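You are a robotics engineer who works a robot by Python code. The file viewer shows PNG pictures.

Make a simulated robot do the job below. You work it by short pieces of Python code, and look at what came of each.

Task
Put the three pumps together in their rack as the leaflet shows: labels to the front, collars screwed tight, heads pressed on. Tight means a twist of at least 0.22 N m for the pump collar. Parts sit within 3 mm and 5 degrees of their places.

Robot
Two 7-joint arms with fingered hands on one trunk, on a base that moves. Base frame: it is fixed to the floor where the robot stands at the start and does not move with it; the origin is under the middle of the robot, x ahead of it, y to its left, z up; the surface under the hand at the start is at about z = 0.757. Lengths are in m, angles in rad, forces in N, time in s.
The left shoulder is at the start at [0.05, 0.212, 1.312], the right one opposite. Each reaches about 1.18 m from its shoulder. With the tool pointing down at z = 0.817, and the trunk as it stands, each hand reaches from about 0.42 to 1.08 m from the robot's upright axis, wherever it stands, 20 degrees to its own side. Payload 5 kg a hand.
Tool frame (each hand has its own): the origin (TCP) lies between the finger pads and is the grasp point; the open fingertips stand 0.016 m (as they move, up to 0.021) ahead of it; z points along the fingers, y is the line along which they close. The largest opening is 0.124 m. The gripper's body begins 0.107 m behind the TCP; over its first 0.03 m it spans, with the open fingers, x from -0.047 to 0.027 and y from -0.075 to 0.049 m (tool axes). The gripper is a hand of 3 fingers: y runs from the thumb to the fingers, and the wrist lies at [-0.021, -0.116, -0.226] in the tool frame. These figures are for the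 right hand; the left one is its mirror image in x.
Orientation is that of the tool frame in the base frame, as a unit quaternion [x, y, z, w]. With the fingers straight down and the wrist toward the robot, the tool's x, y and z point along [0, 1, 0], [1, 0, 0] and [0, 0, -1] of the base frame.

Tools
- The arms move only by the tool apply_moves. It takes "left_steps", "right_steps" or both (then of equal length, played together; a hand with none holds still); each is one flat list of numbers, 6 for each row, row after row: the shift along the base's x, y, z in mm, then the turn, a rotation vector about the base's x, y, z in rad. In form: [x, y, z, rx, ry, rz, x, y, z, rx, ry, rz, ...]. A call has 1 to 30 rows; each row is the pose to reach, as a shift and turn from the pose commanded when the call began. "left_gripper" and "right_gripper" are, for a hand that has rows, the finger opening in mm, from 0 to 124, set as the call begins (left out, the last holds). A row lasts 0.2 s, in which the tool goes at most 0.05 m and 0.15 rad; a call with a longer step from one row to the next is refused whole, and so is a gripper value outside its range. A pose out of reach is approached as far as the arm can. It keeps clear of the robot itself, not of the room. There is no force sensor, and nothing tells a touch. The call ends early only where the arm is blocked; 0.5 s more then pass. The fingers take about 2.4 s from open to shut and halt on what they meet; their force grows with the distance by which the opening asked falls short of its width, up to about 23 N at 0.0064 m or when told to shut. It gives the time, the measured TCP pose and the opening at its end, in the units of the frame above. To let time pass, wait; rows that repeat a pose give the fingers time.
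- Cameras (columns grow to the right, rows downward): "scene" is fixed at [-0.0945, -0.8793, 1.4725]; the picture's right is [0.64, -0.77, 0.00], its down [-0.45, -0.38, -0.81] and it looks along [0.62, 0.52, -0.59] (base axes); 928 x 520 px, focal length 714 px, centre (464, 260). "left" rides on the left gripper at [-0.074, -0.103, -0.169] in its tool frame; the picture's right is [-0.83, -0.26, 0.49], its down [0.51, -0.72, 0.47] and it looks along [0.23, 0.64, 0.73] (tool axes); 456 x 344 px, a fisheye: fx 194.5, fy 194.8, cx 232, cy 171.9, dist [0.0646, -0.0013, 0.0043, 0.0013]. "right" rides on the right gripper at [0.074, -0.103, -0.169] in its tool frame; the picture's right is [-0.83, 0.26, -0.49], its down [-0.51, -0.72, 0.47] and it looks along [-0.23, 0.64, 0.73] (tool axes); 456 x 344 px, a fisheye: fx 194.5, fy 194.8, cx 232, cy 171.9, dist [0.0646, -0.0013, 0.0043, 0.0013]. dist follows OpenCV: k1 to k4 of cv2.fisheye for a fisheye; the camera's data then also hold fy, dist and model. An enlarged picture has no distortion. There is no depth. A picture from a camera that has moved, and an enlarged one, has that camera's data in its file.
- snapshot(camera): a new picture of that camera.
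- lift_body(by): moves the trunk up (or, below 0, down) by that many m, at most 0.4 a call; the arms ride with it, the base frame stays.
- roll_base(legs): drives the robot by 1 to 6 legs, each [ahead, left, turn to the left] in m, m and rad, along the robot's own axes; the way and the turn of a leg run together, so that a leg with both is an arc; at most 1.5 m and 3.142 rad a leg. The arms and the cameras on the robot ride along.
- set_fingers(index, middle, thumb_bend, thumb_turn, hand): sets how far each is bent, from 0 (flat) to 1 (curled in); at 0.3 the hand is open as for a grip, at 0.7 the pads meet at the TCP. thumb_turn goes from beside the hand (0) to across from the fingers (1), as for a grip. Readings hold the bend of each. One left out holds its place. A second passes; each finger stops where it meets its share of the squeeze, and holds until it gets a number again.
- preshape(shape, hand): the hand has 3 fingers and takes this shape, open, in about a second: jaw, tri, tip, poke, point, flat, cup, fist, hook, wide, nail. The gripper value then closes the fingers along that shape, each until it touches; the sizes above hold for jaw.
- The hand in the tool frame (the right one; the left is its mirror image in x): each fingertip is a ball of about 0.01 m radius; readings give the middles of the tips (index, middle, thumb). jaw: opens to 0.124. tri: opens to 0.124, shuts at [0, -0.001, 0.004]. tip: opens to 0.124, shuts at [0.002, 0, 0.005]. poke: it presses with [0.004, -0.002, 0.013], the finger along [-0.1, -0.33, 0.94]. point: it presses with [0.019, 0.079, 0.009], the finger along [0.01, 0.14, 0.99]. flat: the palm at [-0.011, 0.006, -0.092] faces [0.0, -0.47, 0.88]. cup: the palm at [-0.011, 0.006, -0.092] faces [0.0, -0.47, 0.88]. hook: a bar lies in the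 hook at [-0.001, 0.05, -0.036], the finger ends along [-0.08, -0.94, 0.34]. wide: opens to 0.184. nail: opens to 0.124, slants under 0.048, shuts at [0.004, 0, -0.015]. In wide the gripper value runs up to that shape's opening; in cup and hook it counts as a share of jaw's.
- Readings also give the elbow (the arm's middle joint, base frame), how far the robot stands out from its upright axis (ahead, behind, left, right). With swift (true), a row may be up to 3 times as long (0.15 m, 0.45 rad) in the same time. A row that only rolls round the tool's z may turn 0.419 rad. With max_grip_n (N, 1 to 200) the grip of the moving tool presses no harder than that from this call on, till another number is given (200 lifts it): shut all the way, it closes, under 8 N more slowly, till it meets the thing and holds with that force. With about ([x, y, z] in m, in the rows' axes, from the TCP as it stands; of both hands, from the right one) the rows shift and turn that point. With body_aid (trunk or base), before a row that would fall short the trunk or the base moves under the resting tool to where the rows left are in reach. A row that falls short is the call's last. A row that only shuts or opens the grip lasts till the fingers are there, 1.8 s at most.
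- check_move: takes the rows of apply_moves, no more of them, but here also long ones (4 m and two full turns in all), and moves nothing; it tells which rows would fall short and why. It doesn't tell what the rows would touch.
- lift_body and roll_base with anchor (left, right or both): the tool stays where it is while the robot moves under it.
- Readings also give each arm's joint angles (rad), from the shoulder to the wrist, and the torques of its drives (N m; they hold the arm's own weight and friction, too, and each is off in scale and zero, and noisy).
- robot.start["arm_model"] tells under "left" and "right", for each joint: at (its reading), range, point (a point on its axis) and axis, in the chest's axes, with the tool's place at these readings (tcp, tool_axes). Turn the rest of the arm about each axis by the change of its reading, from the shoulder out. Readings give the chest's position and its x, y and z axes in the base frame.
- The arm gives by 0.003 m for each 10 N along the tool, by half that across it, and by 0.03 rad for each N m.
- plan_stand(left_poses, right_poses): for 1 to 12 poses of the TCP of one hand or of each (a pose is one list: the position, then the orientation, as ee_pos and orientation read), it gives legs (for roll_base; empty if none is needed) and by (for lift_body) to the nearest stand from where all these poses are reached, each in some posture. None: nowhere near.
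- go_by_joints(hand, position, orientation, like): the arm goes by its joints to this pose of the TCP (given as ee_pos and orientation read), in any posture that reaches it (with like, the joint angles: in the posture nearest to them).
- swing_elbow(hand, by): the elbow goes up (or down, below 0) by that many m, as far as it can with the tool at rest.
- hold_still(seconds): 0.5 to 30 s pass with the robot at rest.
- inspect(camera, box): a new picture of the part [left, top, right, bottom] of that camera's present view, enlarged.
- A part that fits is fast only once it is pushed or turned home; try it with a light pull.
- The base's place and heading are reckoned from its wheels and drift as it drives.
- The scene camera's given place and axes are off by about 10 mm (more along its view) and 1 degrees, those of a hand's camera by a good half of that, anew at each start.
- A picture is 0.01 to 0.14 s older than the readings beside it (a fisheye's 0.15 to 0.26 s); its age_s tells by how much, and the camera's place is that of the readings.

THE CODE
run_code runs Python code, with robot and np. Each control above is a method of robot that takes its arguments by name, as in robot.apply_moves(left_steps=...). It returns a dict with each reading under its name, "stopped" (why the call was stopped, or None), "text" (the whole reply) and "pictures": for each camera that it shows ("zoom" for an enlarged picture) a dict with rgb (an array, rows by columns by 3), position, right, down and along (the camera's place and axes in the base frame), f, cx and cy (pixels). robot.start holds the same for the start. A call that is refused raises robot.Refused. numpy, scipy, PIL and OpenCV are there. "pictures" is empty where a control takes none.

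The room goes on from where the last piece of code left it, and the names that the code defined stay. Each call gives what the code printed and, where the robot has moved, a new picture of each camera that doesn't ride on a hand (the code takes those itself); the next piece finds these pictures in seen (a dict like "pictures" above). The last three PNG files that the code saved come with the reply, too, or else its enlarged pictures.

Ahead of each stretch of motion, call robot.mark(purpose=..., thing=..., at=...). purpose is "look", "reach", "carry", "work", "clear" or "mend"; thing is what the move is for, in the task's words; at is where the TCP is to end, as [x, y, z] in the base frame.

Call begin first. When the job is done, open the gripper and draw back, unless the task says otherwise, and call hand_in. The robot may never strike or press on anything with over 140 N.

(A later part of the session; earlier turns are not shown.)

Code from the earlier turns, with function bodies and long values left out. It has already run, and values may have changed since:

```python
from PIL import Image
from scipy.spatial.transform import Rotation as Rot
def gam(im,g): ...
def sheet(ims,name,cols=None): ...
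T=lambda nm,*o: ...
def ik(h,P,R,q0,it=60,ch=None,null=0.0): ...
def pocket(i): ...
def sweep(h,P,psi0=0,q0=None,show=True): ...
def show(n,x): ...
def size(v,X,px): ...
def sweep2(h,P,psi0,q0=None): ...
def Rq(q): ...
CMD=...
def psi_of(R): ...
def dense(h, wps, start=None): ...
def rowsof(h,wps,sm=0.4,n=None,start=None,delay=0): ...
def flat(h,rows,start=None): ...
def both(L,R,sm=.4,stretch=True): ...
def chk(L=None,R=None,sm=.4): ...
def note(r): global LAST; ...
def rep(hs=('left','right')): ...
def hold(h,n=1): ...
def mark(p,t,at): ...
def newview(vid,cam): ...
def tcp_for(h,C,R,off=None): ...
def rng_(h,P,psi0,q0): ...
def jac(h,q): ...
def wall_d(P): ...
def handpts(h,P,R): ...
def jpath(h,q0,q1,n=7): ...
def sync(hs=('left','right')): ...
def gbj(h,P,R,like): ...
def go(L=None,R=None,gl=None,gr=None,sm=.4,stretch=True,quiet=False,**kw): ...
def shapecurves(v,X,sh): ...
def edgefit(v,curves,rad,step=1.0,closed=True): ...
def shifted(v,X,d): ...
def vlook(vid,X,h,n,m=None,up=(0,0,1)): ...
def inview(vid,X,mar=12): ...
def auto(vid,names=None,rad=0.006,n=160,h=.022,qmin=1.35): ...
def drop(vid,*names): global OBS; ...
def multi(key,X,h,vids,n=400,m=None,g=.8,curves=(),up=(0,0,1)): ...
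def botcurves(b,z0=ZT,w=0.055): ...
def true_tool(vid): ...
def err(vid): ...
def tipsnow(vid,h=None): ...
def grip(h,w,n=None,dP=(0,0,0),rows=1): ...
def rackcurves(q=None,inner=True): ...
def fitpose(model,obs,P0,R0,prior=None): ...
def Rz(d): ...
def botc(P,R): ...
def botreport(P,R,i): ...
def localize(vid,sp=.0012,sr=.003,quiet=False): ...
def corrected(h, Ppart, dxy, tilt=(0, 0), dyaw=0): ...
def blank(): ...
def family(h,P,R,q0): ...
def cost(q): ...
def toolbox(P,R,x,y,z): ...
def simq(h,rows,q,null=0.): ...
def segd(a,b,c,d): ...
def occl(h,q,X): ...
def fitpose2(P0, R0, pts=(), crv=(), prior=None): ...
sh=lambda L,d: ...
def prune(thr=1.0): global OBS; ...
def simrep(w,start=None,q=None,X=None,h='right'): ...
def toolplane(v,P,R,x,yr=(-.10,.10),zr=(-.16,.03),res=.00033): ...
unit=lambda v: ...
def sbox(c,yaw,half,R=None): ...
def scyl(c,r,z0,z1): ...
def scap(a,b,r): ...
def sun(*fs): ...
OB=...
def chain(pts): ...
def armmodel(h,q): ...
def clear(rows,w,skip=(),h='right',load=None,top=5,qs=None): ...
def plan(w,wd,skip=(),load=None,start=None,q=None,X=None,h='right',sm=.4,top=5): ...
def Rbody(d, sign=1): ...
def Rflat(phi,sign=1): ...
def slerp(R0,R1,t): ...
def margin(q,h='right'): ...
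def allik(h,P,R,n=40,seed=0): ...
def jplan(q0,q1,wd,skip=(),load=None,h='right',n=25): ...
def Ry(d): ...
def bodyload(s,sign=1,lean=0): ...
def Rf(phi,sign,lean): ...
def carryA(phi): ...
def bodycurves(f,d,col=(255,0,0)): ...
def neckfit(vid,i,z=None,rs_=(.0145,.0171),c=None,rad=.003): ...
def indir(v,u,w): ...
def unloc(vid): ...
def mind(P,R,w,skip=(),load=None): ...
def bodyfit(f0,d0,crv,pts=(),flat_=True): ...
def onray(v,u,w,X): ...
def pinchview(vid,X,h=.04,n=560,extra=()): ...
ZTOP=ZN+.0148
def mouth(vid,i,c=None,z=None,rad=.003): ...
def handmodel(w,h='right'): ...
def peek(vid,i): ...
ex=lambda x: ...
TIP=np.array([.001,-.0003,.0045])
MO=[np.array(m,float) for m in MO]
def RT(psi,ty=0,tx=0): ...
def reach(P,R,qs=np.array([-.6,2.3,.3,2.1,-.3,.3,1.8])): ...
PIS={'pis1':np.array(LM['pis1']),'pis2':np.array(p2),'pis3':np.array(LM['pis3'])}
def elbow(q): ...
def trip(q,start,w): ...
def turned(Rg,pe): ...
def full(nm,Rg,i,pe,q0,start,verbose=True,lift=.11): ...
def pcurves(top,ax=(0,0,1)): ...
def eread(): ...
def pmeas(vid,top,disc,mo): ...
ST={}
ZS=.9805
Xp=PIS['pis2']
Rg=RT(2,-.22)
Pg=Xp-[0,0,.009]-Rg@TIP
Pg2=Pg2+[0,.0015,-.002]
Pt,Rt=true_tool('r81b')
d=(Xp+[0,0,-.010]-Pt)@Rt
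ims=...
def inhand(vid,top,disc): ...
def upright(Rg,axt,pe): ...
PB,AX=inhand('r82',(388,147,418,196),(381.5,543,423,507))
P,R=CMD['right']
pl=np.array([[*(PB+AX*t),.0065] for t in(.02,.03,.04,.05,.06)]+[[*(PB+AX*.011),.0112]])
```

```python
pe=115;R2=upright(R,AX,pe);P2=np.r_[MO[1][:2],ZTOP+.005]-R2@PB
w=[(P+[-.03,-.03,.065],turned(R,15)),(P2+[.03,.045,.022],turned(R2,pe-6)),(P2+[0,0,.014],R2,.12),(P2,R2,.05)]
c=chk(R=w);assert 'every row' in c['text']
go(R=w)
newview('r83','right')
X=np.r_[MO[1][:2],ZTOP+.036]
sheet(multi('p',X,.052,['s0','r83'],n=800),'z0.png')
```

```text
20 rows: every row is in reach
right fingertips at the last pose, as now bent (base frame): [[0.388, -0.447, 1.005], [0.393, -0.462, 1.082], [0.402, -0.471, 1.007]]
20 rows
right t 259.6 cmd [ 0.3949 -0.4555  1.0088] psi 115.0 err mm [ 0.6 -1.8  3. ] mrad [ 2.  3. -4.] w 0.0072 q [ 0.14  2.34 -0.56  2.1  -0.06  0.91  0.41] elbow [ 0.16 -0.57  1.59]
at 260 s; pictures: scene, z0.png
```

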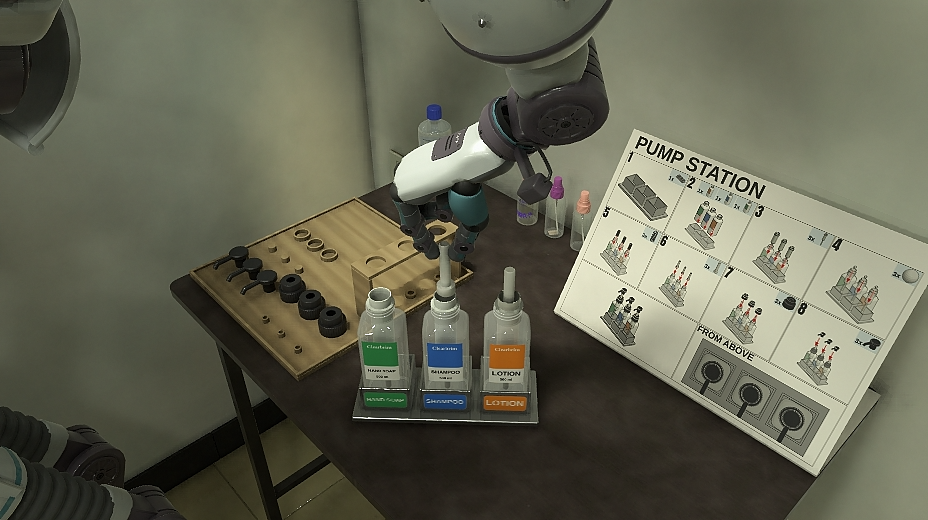

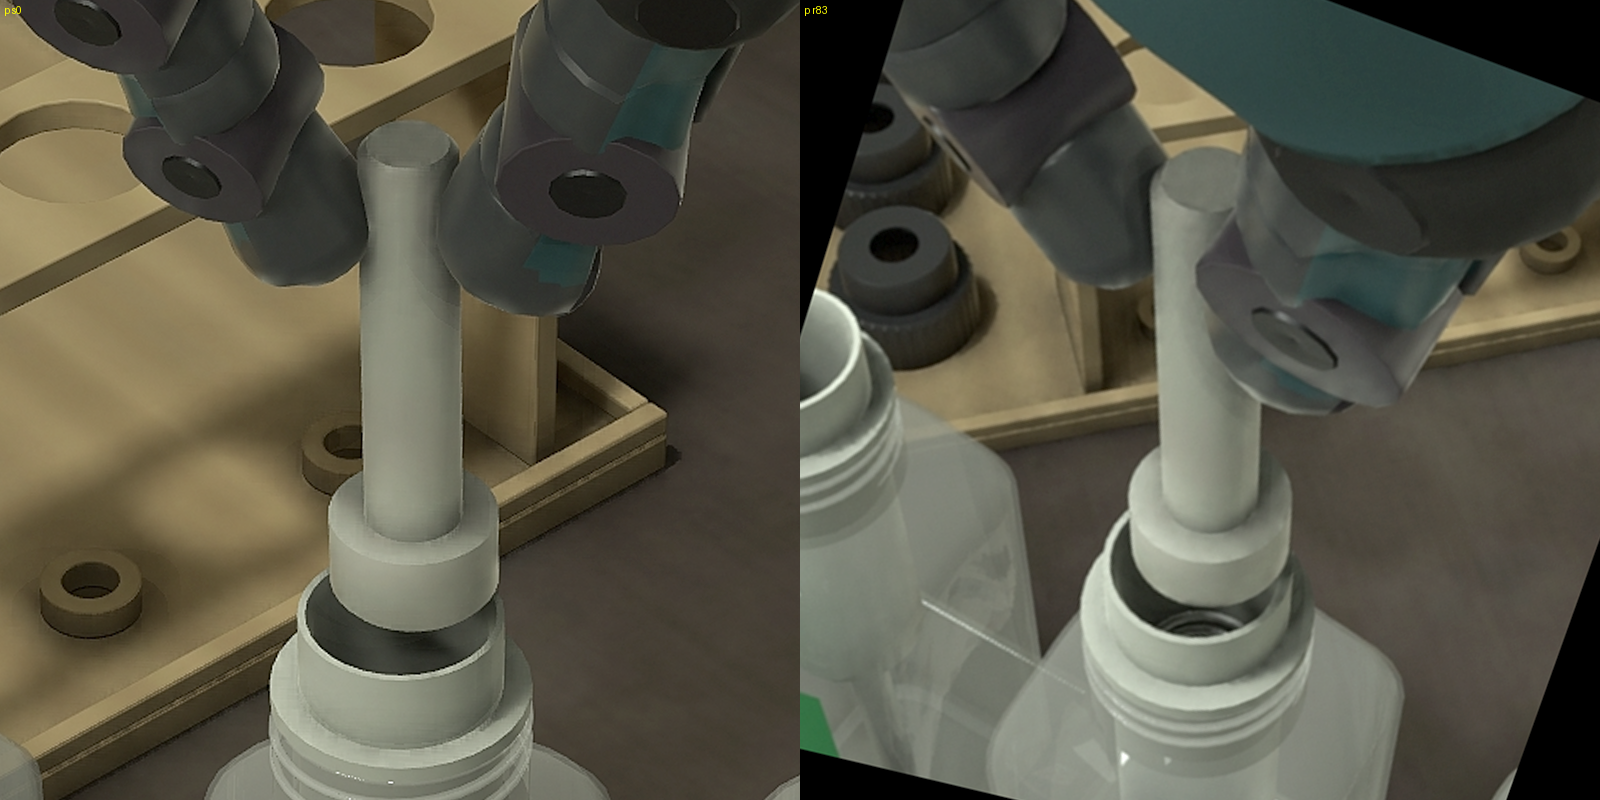

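```python
F_,M,ax=pmeas('r83',(409,144,403,180),(413.5,512.5,410.5,503),(401,615,400,565))
e0=eread()
Pn,Rn=corrected('right',F_,(M-F_)[:2]+.4*e0[:2],.8*ax[:2]);Pn[2]+=(M-F_)[2]+.0022+.5*e0[2]
go(R=[(Pn,Rn,.02,.3)])
newview('r84','right')
X=np.r_[MO[1][:2],ZTOP+.006]
sheet(multi('p',X,.026,['s0','r84'],n=640),'z0.png')
```

```text
res 0.3 0.8 0.6 axis [-0.007  0.019  1.   ] len 59.3 mouth [ 0.3947 -0.458   0.9402] foot-mouth [ 0.9 -1.9  6.2] eread [ 0.0006 -0.0018  0.003 ]
3 rows
right t 260.6 cmd [ 0.3947 -0.4553  1.0064] psi 115.0 err mm [ 0.6 -0.5  2. ] mrad [-6.  3. -3.] w 0.0072 q [ 0.13  2.33 -0.56  2.1  -0.06  0.91  0.41] elbow [ 0.16 -0.57  1.59]
at 261 s; pictures: scene, z0.png
```

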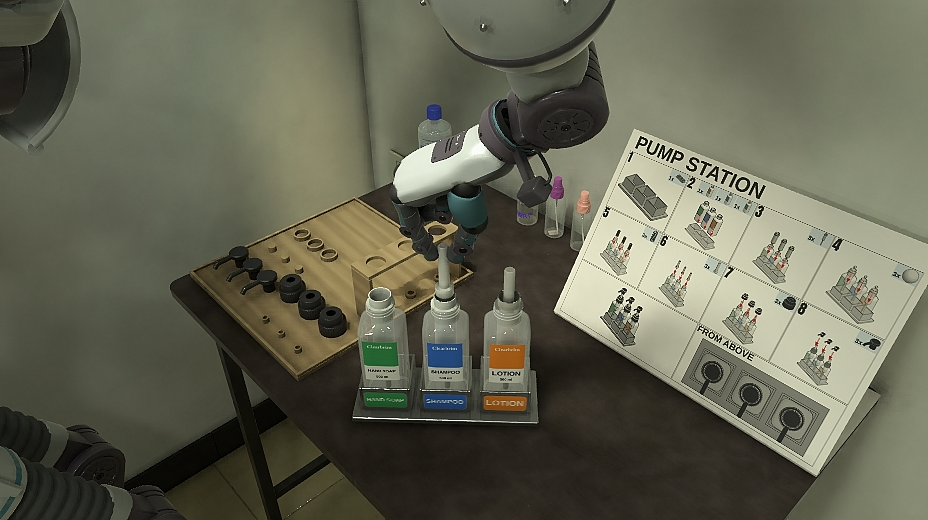

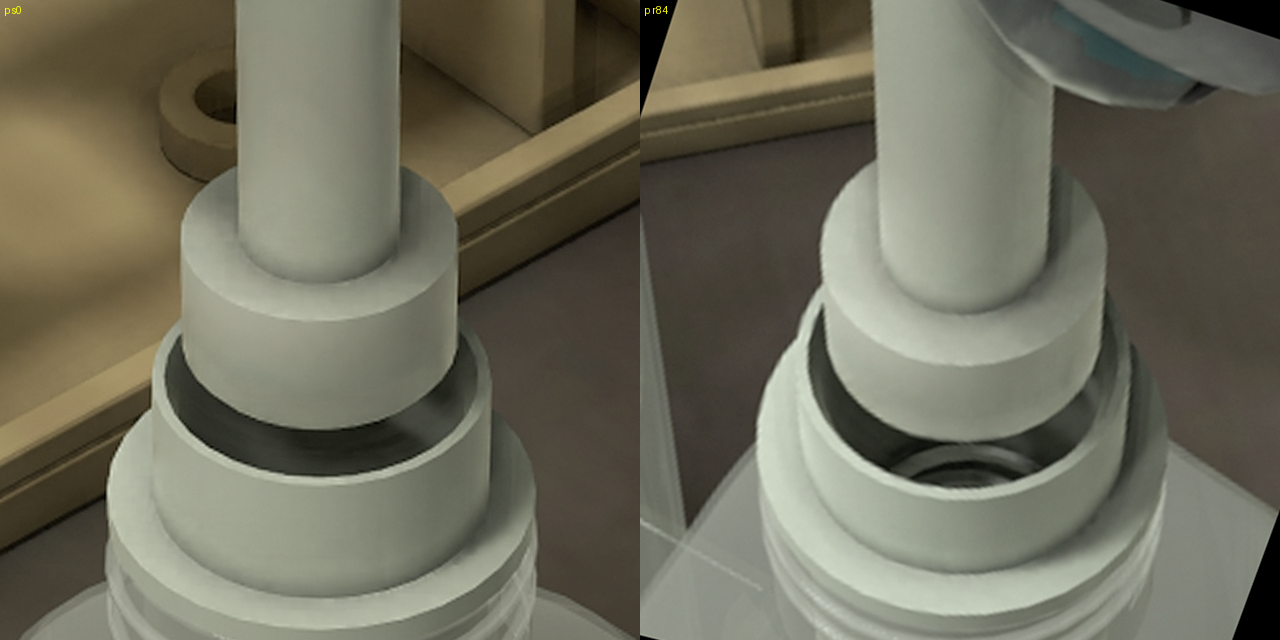

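```python
P,R=CMD['right']
go(R=[(P+[0,0,-.008],R,.02),(P+[0,0,-.0315],R,.04)])
newview('r85','right')
X=np.r_[MO[1][:2],ZTOP+.018]
sheet(multi('p',X,.04,['s0','r85'],n=480),'z0.png')
```

```text
7 rows
right t 262.3 cmd [ 0.3947 -0.4553  0.9749] psi 115.0 err mm [-0.9  0.1  0.8] mrad [-0. -4. -4.] w 0.0073 q [ 0.08  2.28 -0.54  2.09 -0.08  0.87  0.4 ] elbow [ 0.17 -0.59  1.56]
at 262 s; pictures: scene, z0.png
```

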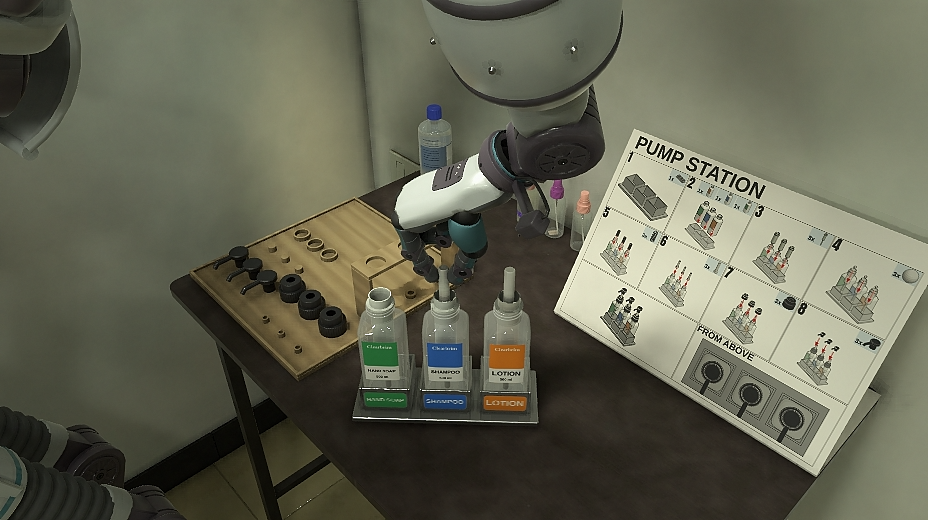

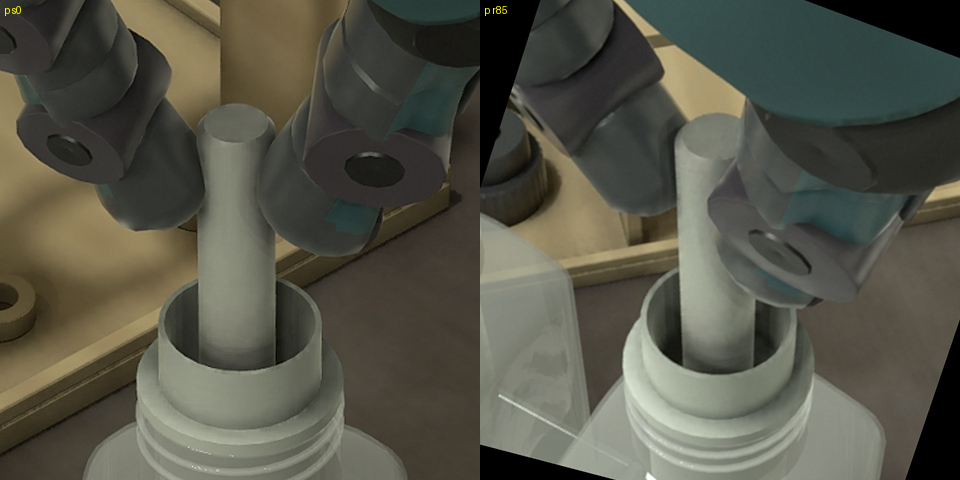

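```python
grip('right',29,6)
newview('r86','right')
sheet(multi('p',X,.04,['s0','r86'],n=600),'z0.png')
OB['stem1']=scyl(MO[1],.0068,ZTOP,ZS)
P,R=CMD['right'];Xp=PIS['pis3']
for psi,ty in((0,.1),(5,.2),(10,.25),(-5,.15),(95,-.3)):
    Rg=RT(psi,ty);Pg=Xp-[0,0,.009]-Rg@TIP
    w=[(P+[0,0,.042],R,.15),(Pg+[-.06,-.05,.15],RT(psi+10,ty)),(Pg+[0,0,.06],Rg,.15),(Pg,Rg,.08)]
    print(psi,ty);plan(w,.028,skip=('pis3',),X=[Xp]);c=chk(R=w)
```

```text
t 263.8 w 0.0311 tips [[0.0027, 0.0245, 0.0056], [-0.0118, -0.0034, -0.0606], [-0.0001, -0.0258, 0.0027]]
0 0.1
25 rows; q [-1.02  2.55  0.78  1.76  0.66 -0.68  1.82] elbow [ 0.46 -0.46  1.33] margins [0.13 0.02 1.78 0.36 2.   1.11 1.18] err 0.000 step 0.14 view 0.043
  clear: stem1 5 (thumb r0), water 21 (index r21), top1 27 (thumb r0), stem2 35 (thumb r0), bottle1 42 (thumb r0)
25 rows: every row is in reach
right fingertips at the last pose, as now bent (base frame): [[0.788, -0.132, 0.821], [0.761, -0.153, 0.883], [0.738, -0.135, 0.823]]
5 0.2
24 rows; q [-1.04  2.49  0.79  1.74  0.64 -0.52  1.77] elbow [ 0.45 -0.48  1.32] margins [0.11 0.08 1.77 0.41 1.92 1.11 1.23] err 0.000 step 0.13 view 0.040
  clear: stem1 5 (thumb r0), water 21 (index r20), top1 27 (thumb r0), stem2 35 (thumb r0), bottle1 42 (thumb r0)
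24 rows: every row is in reach
right fingertips at the last pose, as now bent (base frame): [[0.788, -0.13, 0.821], [0.763, -0.159, 0.881], [0.738, -0.137, 0.822]]
10 0.25
24 rows; q [-1.05  2.47  0.8   1.71  0.69 -0.39  1.65] elbow [ 0.45 -0.49  1.32] margins [0.1  0.1  1.76 0.42 1.88 1.11 1.35] err 0.000 step 0.11 view 0.038
  clear: stem1 5 (thumb r0), water 18 (index r20), top1 27 (thumb r0), stem2 35 (thumb r0), bottle1 42 (thumb r0)
24 rows: every row is in reach
right fingertips at the last pose, as now bent (base frame): [[0.787, -0.128, 0.821], [0.766, -0.162, 0.88], [0.739, -0.139, 0.822]]
-5 0.15
26 rows; q [-1.03  2.54  0.79  1.77  0.64 -0.7   1.93] elbow [ 0.46 -0.47  1.33] margins [0.12 0.03 1.78 0.36 2.01 1.11 1.07] err 0.000 step 0.14 view 0.040
  clear: stem1 5 (thumb r0), top1 27 (thumb r0), water 27 (index r22), stem2 35 (thumb r0), bottle1 42 (thumb r0)
26 rows: every row is in reach
right fingertips at the last pose, as now bent (base frame): [[0.788, -0.135, 0.821], [0.759, -0.156, 0.882], [0.738, -0.133, 0.823]]
95 -0.3
21 rows; q [-1.02  2.55  0.73  1.52 -0.33  0.38  1.28] elbow [ 0.46 -0.46  1.33] margins [0.13 0.02 1.83 0.41 2.54 1.11 1.7 ] err 0.000 step 0.12 view 0.040
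  clear: stem1 5 (thumb r0), water 17 (middle r17), top1 27 (thumb r0), stem2 35 (thumb r0), bottle1 42 (thumb r0)
21 rows: every row is in reach
right fingertips at the last pose, as now bent (base frame): [[0.761, -0.109, 0.82], [0.758, -0.137, 0.886], [0.766, -0.159, 0.823]]
at 264 s; pictures: scene, z0.png
```

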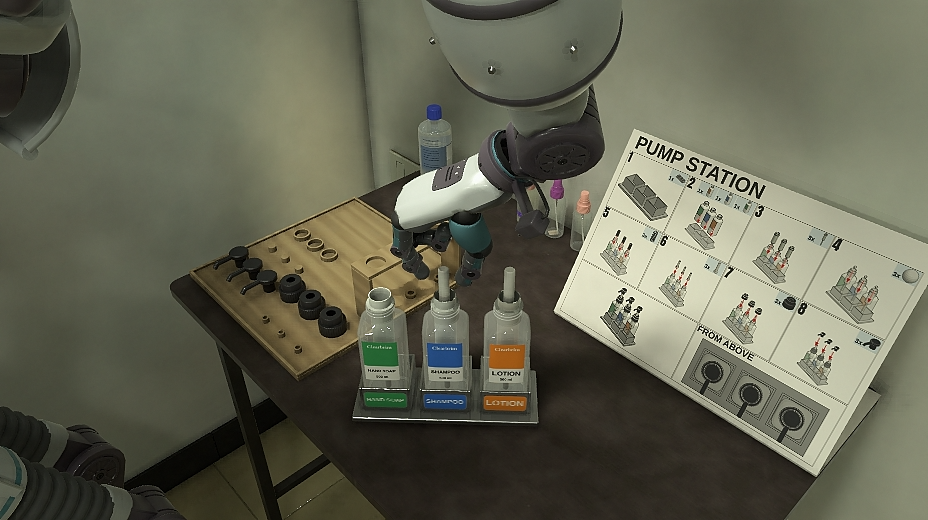

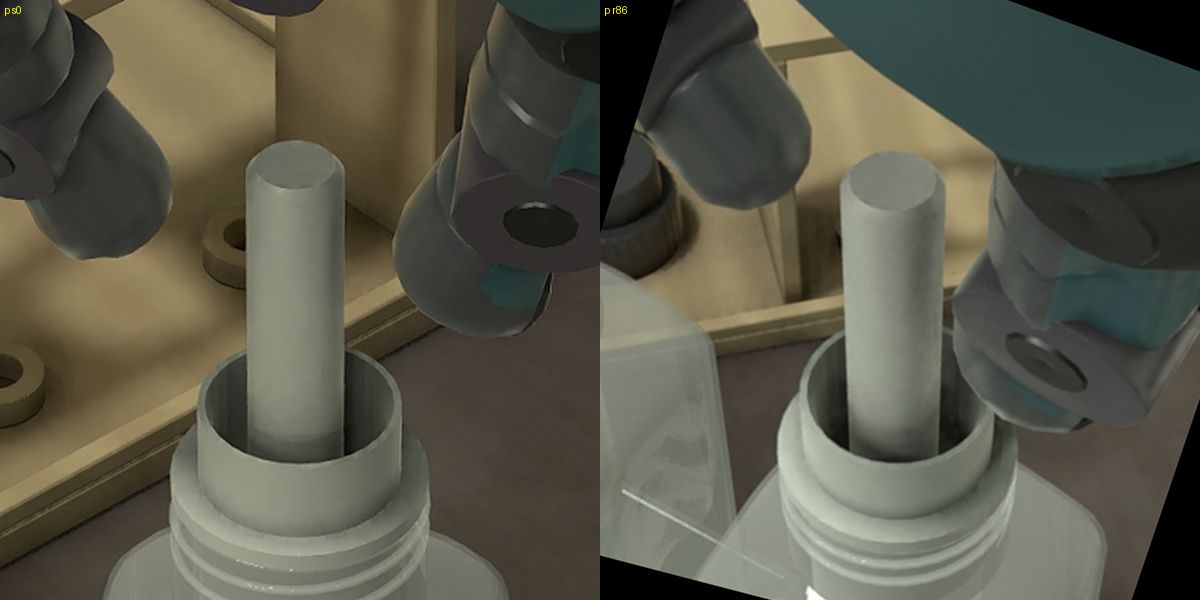

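```python
ST[1]=show('stem top',T('p',('s0',295,165),('r86',293,181)))
Rg=RT(95,-.3);Pg=Xp-[0,0,.009]-Rg@TIP
w=[(P+[0,0,.042],R,.15),(Pg+[-.075,-.06,.15],RT(100,-.29)),(Pg+[-.006,-.003,.06],Rg,.15),(Pg+[0,0,.022],Rg,.08)]
plan(w,.028,X=[Xp]);c=chk(R=w);assert 'every row' in c['text']
mark('reach','piston',Pg)
go(R=w,gr=29)
newview('r87','right');ims=auto('r87');sheet(ims,'z1.png',8);localize('r87');err('r87')
sheet(pinchview('r87',Xp-[0,0,.005],.075,760,extra=pcurves(Xp)),'z0.png')
Pt,Rt=true_tool('r87');print('stem in tool after descent',np.round((Xp+[0,0,-.009+.022]-Pt)@Rt*1000,1))
```

```text
stem top [ 0.3946 -0.4567  0.9804] [0.4, 0.4]
20 rows; q [-0.97  2.55  0.71  1.55 -0.31  0.38  1.29] elbow [ 0.46 -0.46  1.35] margins [0.18 0.02 1.86 0.41 2.55 1.11 1.71] err 0.000 step 0.11 view 0.059
  clear: stem1 5 (thumb r0), pis3 11 (index r19), water 17 (middle r19), top1 27 (thumb r0), stem2 35 (thumb r0)
20 rows: every row is in reach
right fingertips at the last pose, as now bent (base frame): [[0.761, -0.109, 0.842], [0.758, -0.137, 0.908], [0.766, -0.159, 0.845]]
20 rows
right t 268.4 cmd [ 0.7636 -0.133   0.8465] psi 95.0 err mm [-0.8  1.6  1.9] mrad [ 3. -1.  2.] w 0.0312 q [-0.93  2.56  0.66  1.56 -0.21  0.38  1.22] elbow [ 0.47 -0.46  1.37]
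r87 VEX [ 0.1  0.3  0.8 -1.1  1.4 -0.4] {'ring1': 0.0, 'ring2': 0.1, 'ring3': 0.1, 'peg2': 0.1}
r87 camera says true-cmd mm [-0.3  0.5  1.2] mrad [-2.  -3.1  2.4]
stem in tool after descent [ 1.2 -0.8  5.7]
at 268 s; pictures: scene, z1.png, z0.png
```

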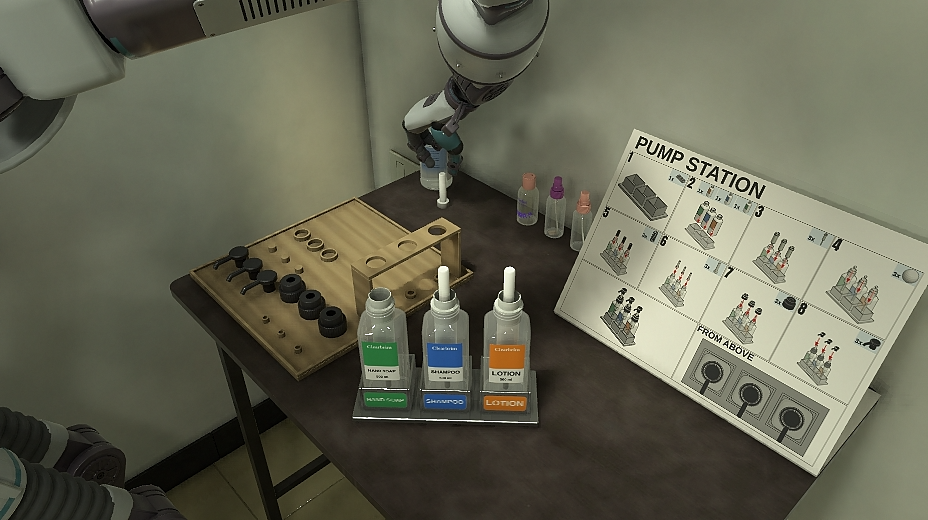

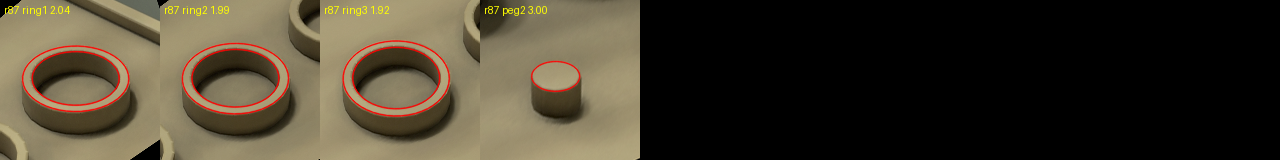

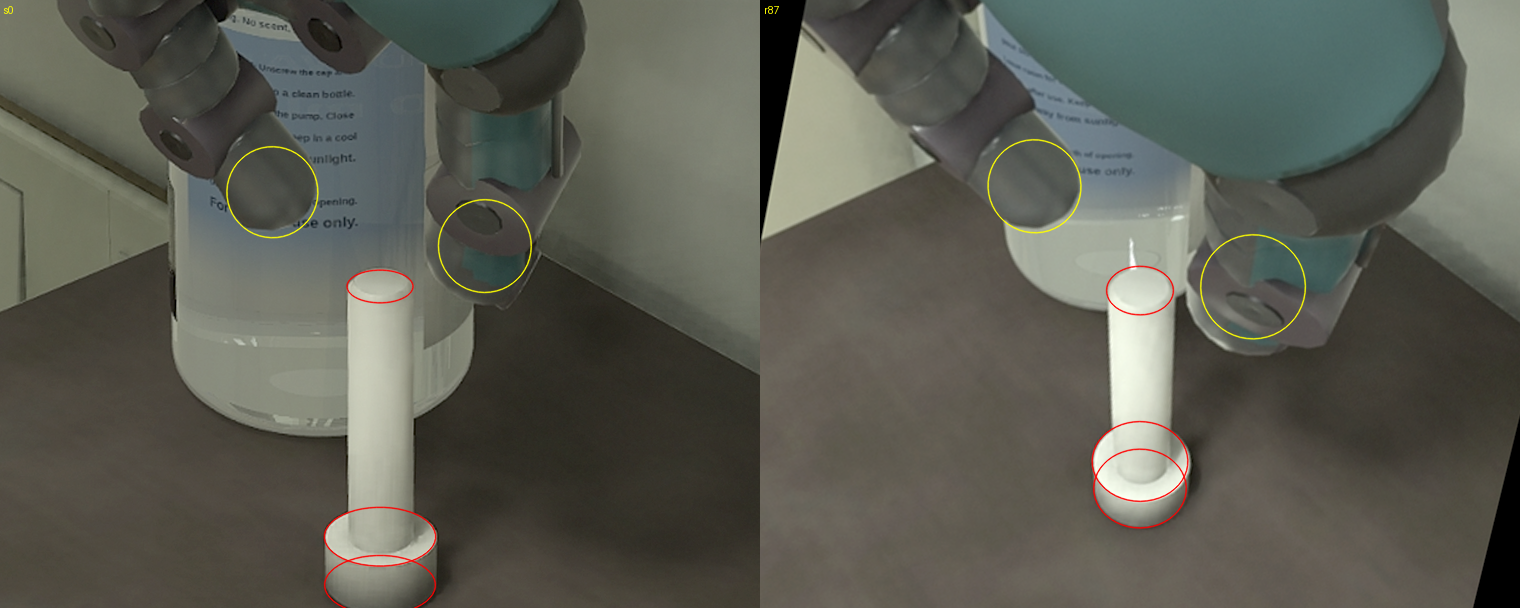

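```python
Pg2=Pg+[0,-.0003,-.0018]
go(R=[(Pg2,Rg,.06)])
newview('r88','right');auto('r88',['ring1','ring2','ring3','peg2']);localize('r88');err('r88')
Pt,Rt=true_tool('r88');d=(Xp+[.0002,0,-.010]-Pt)@Rt;print('stem in tool',np.round(d*1000,1))
ims=multi('p',Xp-[0,0,.015],.05,['r88'],n=500,curves=pcurves(Xp))
if abs(d[0]-.0013)<.0016 and abs(d[1])<.0022:
    r=grip('right',0,6,rows=2);assert r['right_gripper_width']<.016
    mark('carry','piston',np.r_[MO[0][:2],ZTOP+.035])
    go(R=[(Pg2+[-.001,0,.015],Rg,.08),(Pg2+[-.012,-.006,.05],Rg,.15)])
    newview('r89','right');auto('r89',['ring1','ring2','ring3','peg2']);localize('r89');err('r89')
    ims=multi('p',Xp+[-.012,-.006,.015],.052,['s0','r89'],n=800)
sheet(ims,'z0.png')
```

```text
4 rows
right t 269.7 cmd [ 0.7636 -0.1333  0.8227] psi 95.0 err mm [0.1 0.5 0.9] mrad [0. 1. 4.] w 0.0312 q [-1.    2.56  0.7   1.52 -0.25  0.37  1.22] elbow [ 0.46 -0.46  1.34]
r88 VEX [ 0.2  0.2  0.3 -0.7  0.6  0. ] {'ring1': 0.0, 'ring2': 0.1, 'ring3': 0.1}
r88 camera says true-cmd mm [1.6 0.7 0.4] mrad [-2.  -2.1  2.6]
stem in tool [ 2.2 -0.6  3.7]
t 271.8 w 0.0105 tips [[0.0032, 0.0162, 0.0049], [-0.0117, -0.0042, -0.0651], [0.0008, -0.0132, 0.0027]]
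5 rows
right t 273.2 cmd [ 0.7516 -0.1393  0.8727] psi 95.0 err mm [1.5 0.4 2.1] mrad [ 1. -1.  2.] w 0.0095 q [-0.89  2.54  0.65  1.61 -0.24  0.38  1.25] elbow [ 0.45 -0.47  1.38]
r89 VEX [-0.2  0.1  0.7 -0.5  0.9 -0.7] {'ring1': 0.1, 'ring2': 0.0, 'ring3': 0.0, 'peg2': 0.1}
r89 camera says true-cmd mm [2.4 0.6 1. ] mrad [-2.1 -3.4  1.9]
at 273 s; pictures: scene, z0.png
```

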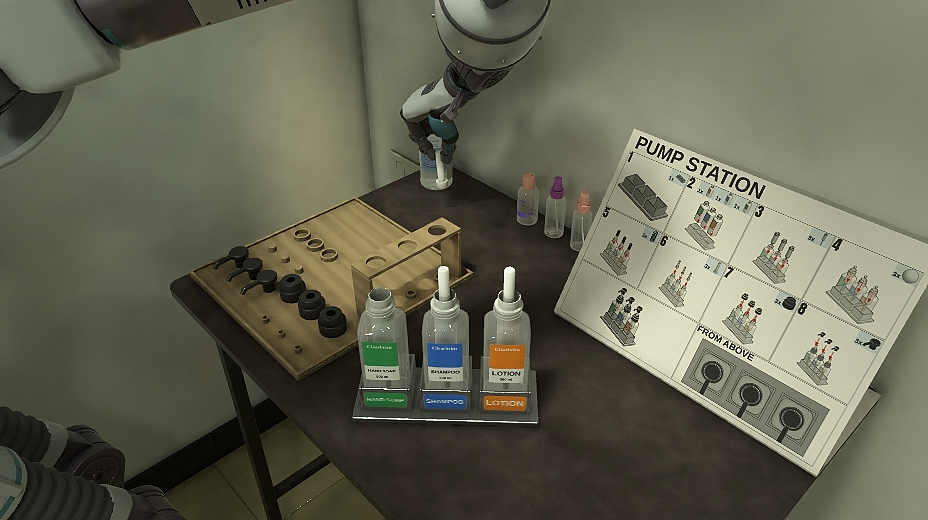

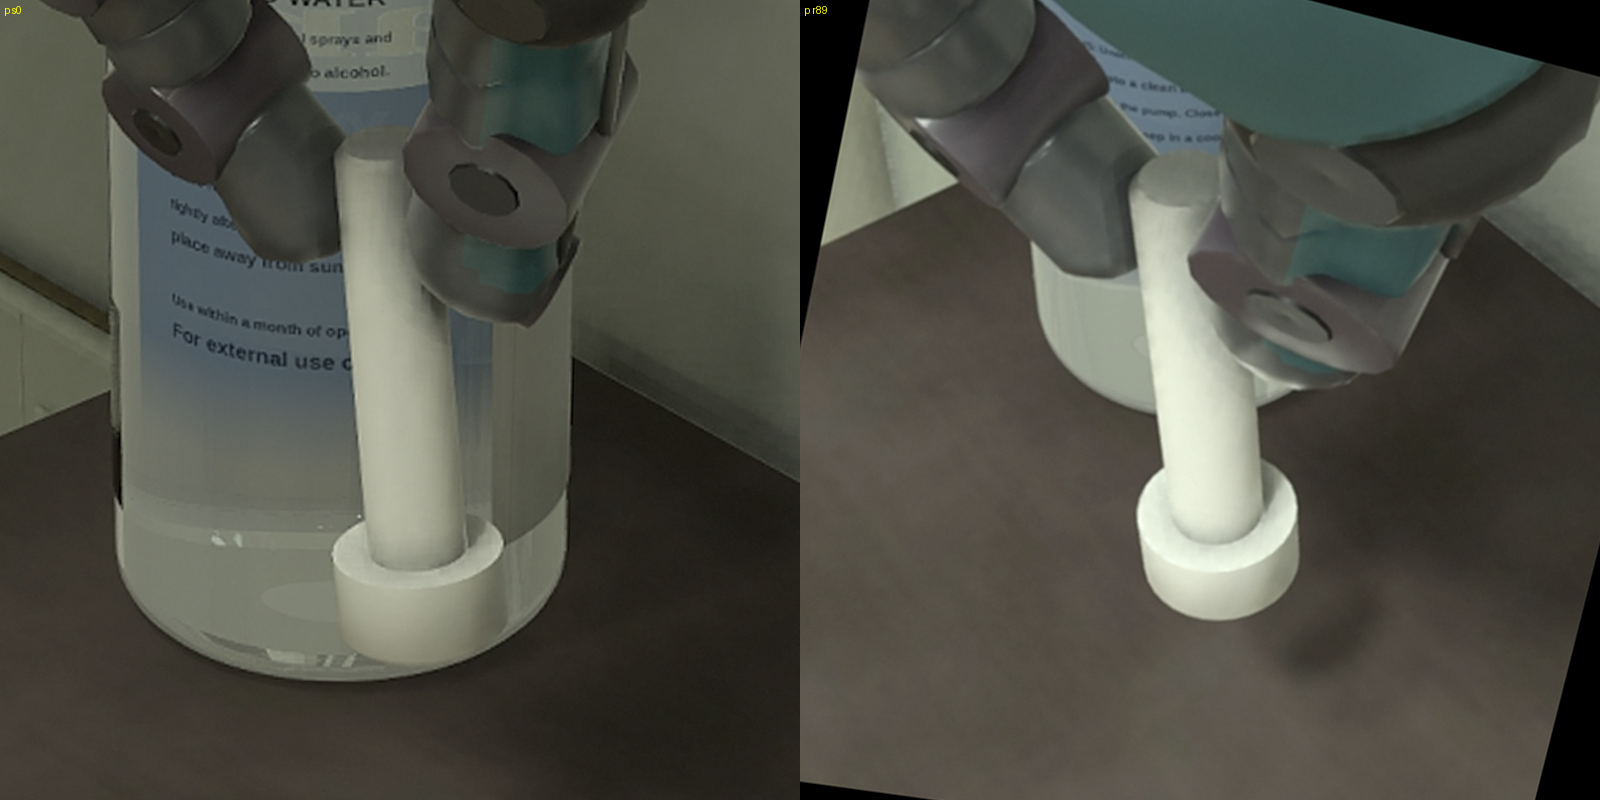

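```python
PB,AX=inhand('r89',(382,144,381,179),(418,549,417.5,513));print(PB,AX)
OB.pop('pis3',None)
P,R=CMD['right']
pl=np.array([[*(PB+AX*t),.0065] for t in(.02,.03,.04,.05,.06)]+[[*(PB+AX*.011),.0112]])
for pe in(100,115,130):
  for pm in (85,100):
    R2=upright(R,AX,pe);P2=np.r_[MO[0][:2],ZTOP+.005]-R2@PB
    w=[(P+[-.10,-.04,.11],turned(R,pm)),(P2+[.055,.04,.022],turned(R2,pe-4)),(P2+[0,0,.014],R2,.12),(P2,R2,.05)]
    plan(w,.009,load=pl,X=[np.r_[MO[0][:2],ZTOP],np.r_[MO[0][:2],ZTOP+.07]])
blank()
```

```text
[np.float64(0.1), np.float64(0.1)] [np.float64(0.1), np.float64(0.1)] [-0.0247  0.0846  0.9961] 0.05903327404531771
[ 0.0206 -0.0045  0.0591] [-0.2813  0.0841 -0.9559]
17 rows; q [ 0.67  2.11 -0.87  2.34 -0.39  0.7   0.89] elbow [ 0.02 -0.64  1.51] margins [0.29 0.04 1.69 0.17 2.44 1.29 1.59] err 0.000 step 0.21 view 0.080 0.031
  clear: top0 4 (load r16), bottle0 19 (load r16), water 38 (middle r0), stem1 52 (thumb r16), top1 53 (load r16)
17 rows; q [ 0.7   2.09 -0.89  2.34 -0.42  0.71  0.92] elbow [ 0.01 -0.64  1.5 ] margins [0.29 0.04 1.68 0.17 2.38 1.29 1.72] err 0.000 step 0.24 view 0.077 0.031
  clear: top0 4 (load r16), bottle0 19 (load r16), water 39 (middle r0), stem1 52 (thumb r16), top1 53 (load r16)
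17 rows; q [ 0.57  2.06 -0.73  2.28 -0.46  0.88  0.8 ] elbow [ 0.04 -0.65  1.5 ] margins [0.29 0.04 1.83 0.23 2.38 1.11 1.6 ] err 0.000 step 0.20 view 0.081 0.033
  clear: top0 4 (load r16), bottle0 19 (load r16), water 38 (middle r0), stem1 51 (thumb r16), top1 53 (load r16)
17 rows; q [ 0.6   2.05 -0.75  2.28 -0.49  0.9   0.83] elbow [ 0.04 -0.65  1.49] margins [0.29 0.04 1.81 0.23 2.32 1.1  1.72] err 0.000 step 0.24 view 0.081 0.033
  clear: top0 4 (load r16), bottle0 19 (load r16), water 39 (middle r0), stem1 51 (thumb r16), top1 53 (load r16)
17 rows; q [ 0.47  2.01 -0.58  2.23 -0.56  1.06  0.74] elbow [ 0.07 -0.66  1.48] margins [0.29 0.04 1.94 0.28 2.3  0.93 1.6 ] err 0.000 step 0.17 view 0.084 0.036
  clear: top0 4 (load r16), bottle0 19 (load r16), water 38 (middle r0), stem1 52 (thumb r16), top1 53 (load r16)
17 rows; q [ 0.51  1.98 -0.6   2.23 -0.59  1.08  0.78] elbow [ 0.06 -0.66  1.47] margins [0.29 0.04 1.93 0.28 2.25 0.92 1.72] err 0.000 step 0.22 view 0.074 0.036
  clear: top0 4 (load r16), bottle0 19 (load r16), water 39 (middle r0), stem1 52 (thumb r16), top1 53 (load r16)
at 273 s; pictures: z0.png
```

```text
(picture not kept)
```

```python
pe=112;R2=upright(R,AX,pe);P2=np.r_[MO[0][:2],ZTOP+.005]-R2@PB
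w=[(P+[-.10,-.04,.11],turned(R,90)),(P2+[.055,.04,.022],turned(R2,pe-4)),(P2+[0,0,.014],R2,.12),(P2,R2,.05)]
plan(w,.009,load=pl);c=chk(R=w);assert 'every row' in c['text']
go(R=w)
newview('r90','right')
X=np.r_[MO[0][:2],ZTOP+.036]
sheet(multi('p',X,.052,['s0','r90'],n=800),'z0.png')
```

```text
17 rows; q [ 0.6   2.07 -0.77  2.29 -0.45  0.85  0.83] elbow [ 0.04 -0.65  1.5 ] margins [0.29 0.04 1.8  0.22 2.38 1.15 1.64] err 0.000 step 0.21 
  clear: top0 4 (load r16), bottle0 19 (load r16), water 39 (middle r0), stem1 51 (thumb r16), top1 53 (load r16)
17 rows: every row is in reach
right fingertips at the last pose, as now bent (base frame): [[0.342, -0.378, 1.004], [0.345, -0.404, 1.08], [0.356, -0.405, 1.004]]
17 rows
right t 277.1 cmd [ 0.3501 -0.392   1.0071] psi 112.0 err mm [-1.3  1.4  2. ] mrad [2. 2. 1.] w 0.0097 q [ 0.52  2.13 -0.73  2.3  -0.36  0.83  0.74] elbow [ 0.05 -0.63  1.52]
at 277 s; pictures: scene, z0.png
```

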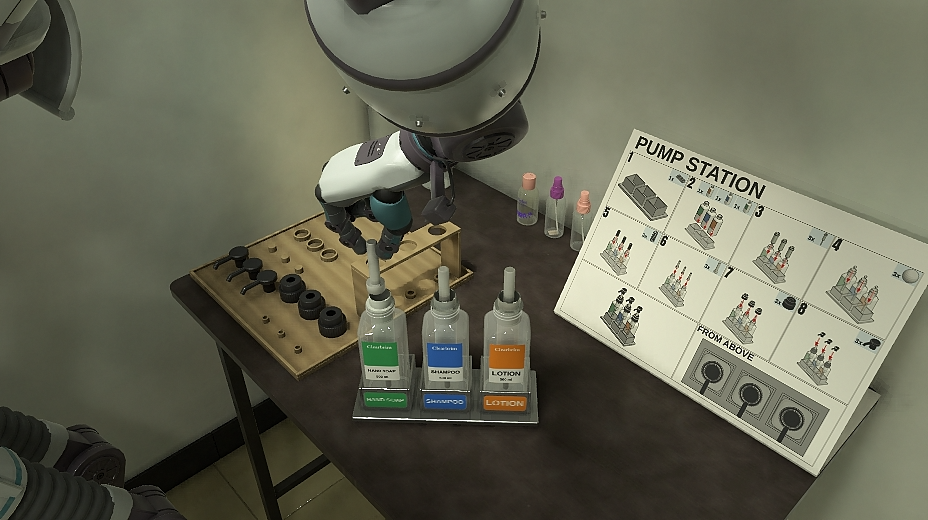

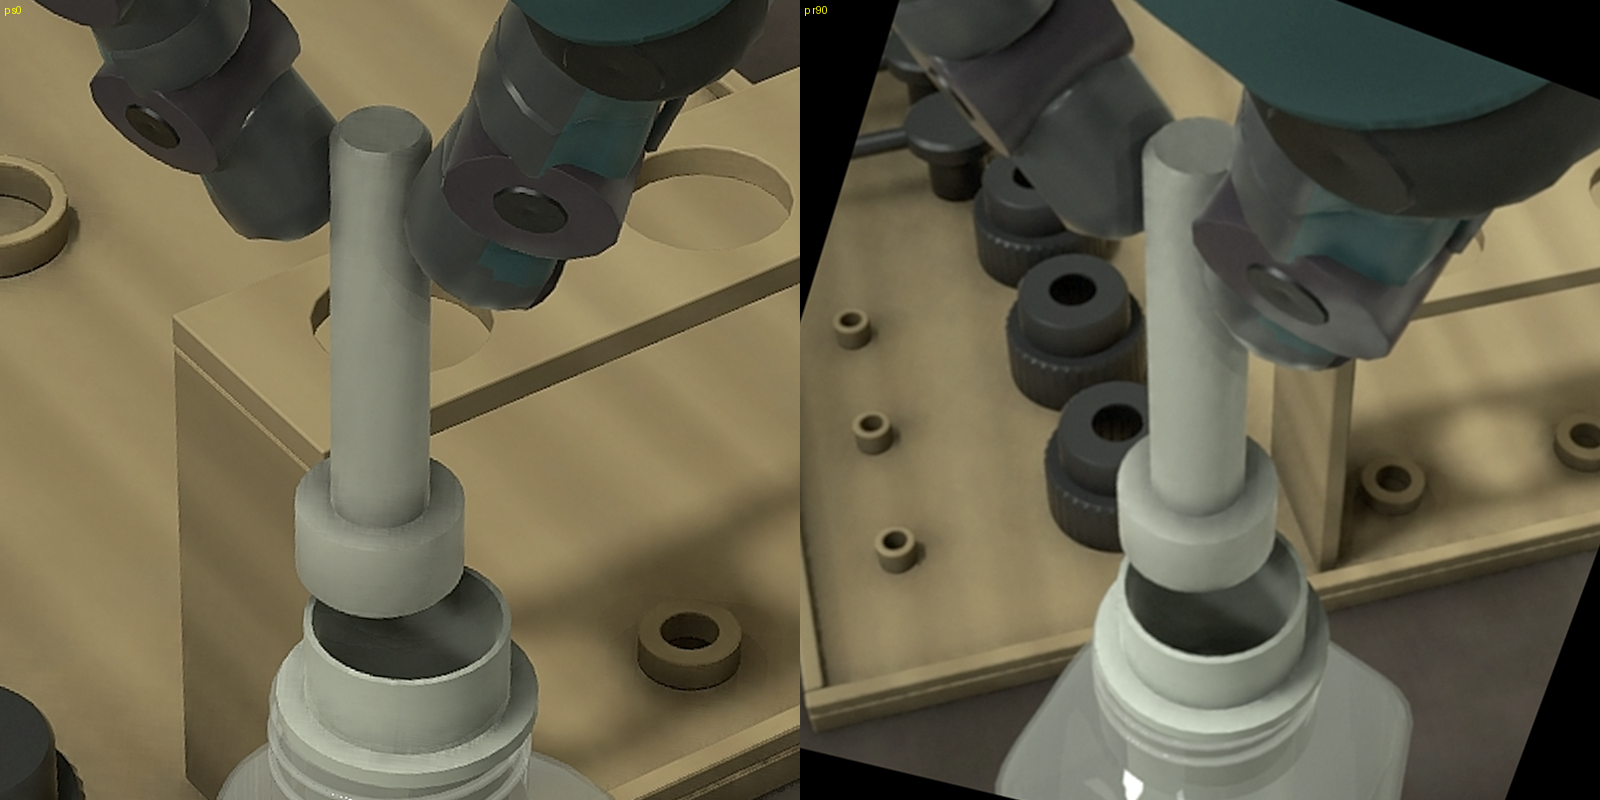

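```python
F_,M,ax=pmeas('r90',(381,130,394,146),(380,499.5,397,490),(407.5,619,413,587))
e0=eread()
Pn,Rn=corrected('right',F_,(M-F_)[:2]+.4*e0[:2],.8*ax[:2]);Pn[2]+=(M-F_)[2]+.0022+.4*e0[2]
go(R=[(Pn,Rn,.025,.3)])
newview('r91','right')
X=np.r_[MO[0][:2],ZTOP+.006]
sheet(multi('p',X,.026,['s0','r91'],n=640),'z0.png')
```

```text
res 0.7 1.4 1.1 axis [0.028 0.047 0.999] len 57.5 mouth [ 0.3469 -0.3954  0.9398] foot-mouth [-0.8  4.2  5.8] eread [-0.0013  0.0014  0.002 ]
4 rows
right t 278.2 cmd [ 0.349  -0.3979  1.0043] psi 112.2 err mm [1.1 1.1 0.9] mrad [2. 1. 2.] w 0.0104 q [ 0.56  2.11 -0.78  2.27 -0.34  0.85  0.68] elbow [ 0.04 -0.63  1.51]
at 278 s; pictures: scene, z0.png
```

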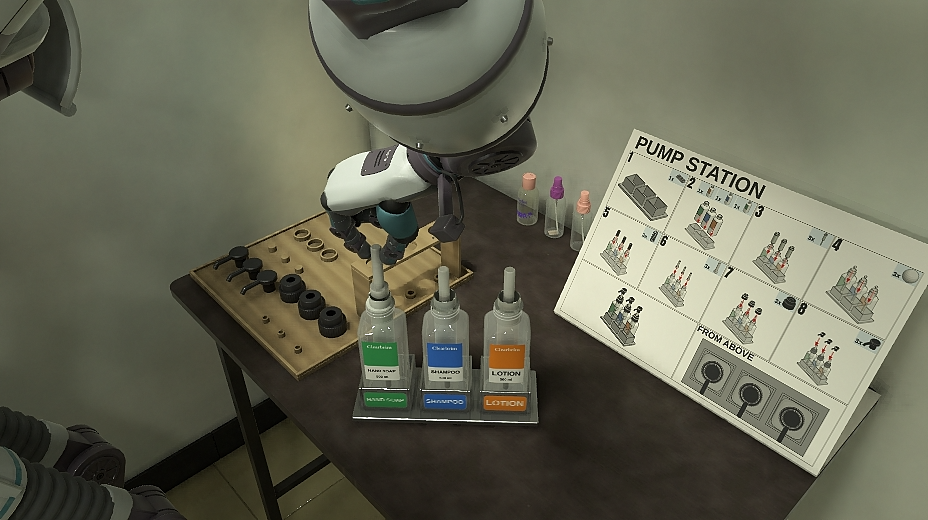

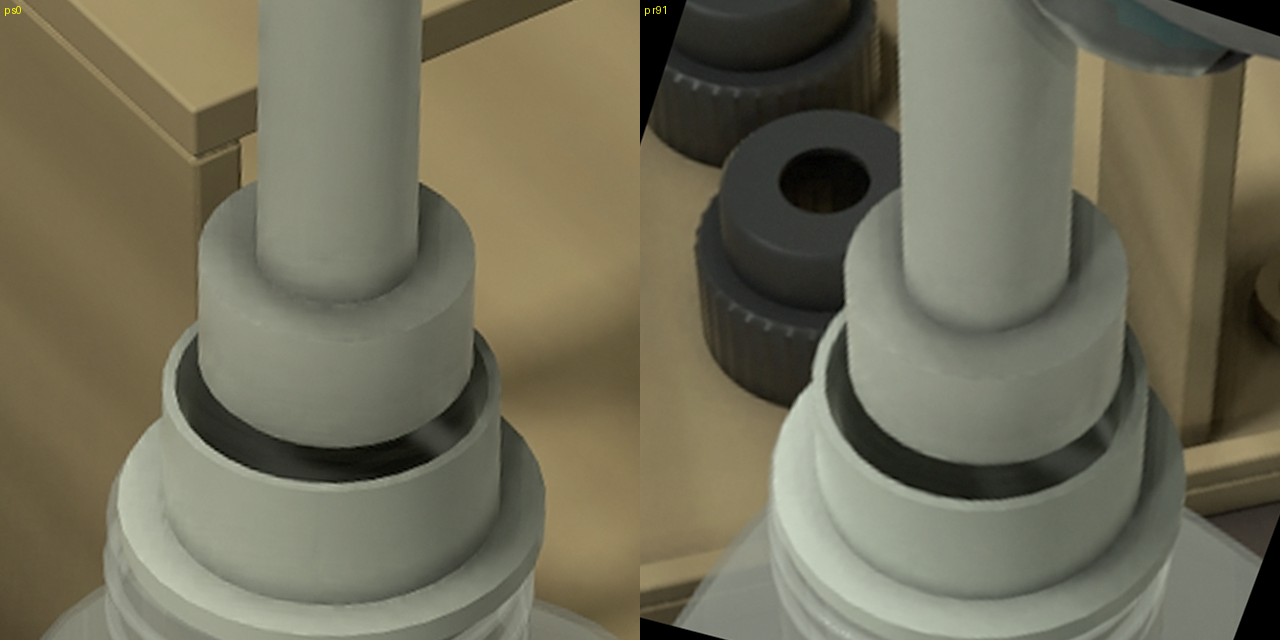

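```python
P,R=CMD['right'];d=np.array([-.0003,.0003,0])
go(R=[(P+d+[0,0,-.008],R,.02),(P+d+[0,0,-.030],R,.04)])
newview('r92','right')
X=np.r_[MO[0][:2],ZTOP+.018]
sheet(multi('p',X,.04,['s0','r92'],n=480),'z0.png')
```

```text
7 rows
right t 279.9 cmd [ 0.3487 -0.3976  0.9743] psi 112.2 err mm [-0.3  0.1  0.8] mrad [2. 1. 2.] w 0.0104 q [ 0.51  2.06 -0.79  2.26 -0.37  0.81  0.66] elbow [ 0.05 -0.64  1.49]
at 280 s; pictures: scene, z0.png
```

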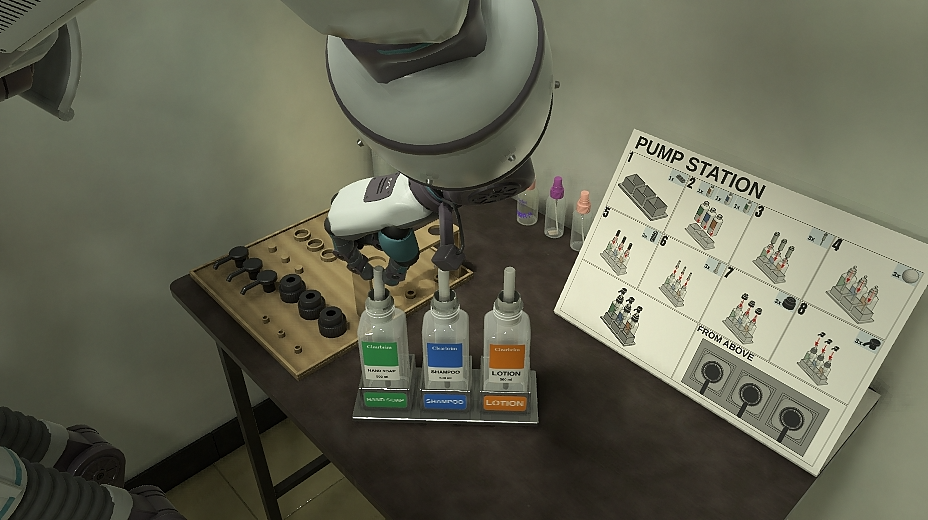

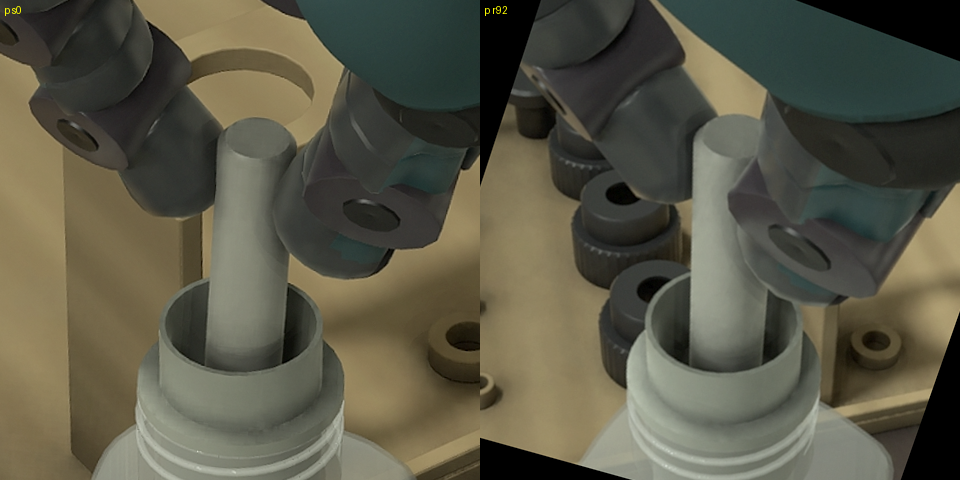

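```python
grip('right',30,6)
newview('r93','right')
sheet(multi('p',X,.04,['s0','r93'],n=600),'z0.png')
z=robot.inspect(camera='scene',box=[715,280,805,355])['pictures']['zoom'];a=Image.fromarray(gam(z['rgb'],.9))
z=robot.inspect(camera='scene',box=[270,262,360,345])['pictures']['zoom'];b=Image.fromarray(gam(z['rgb'],.55))
sheet([a,b],'z1.png')
```

```text
t 281.5 w 0.0295 tips [[0.0024, 0.025, 0.005], [-0.0132, -0.004, -0.059], [0.0001, -0.0247, 0.0042]]
at 282 s; pictures: scene, z0.png, z1.png
```

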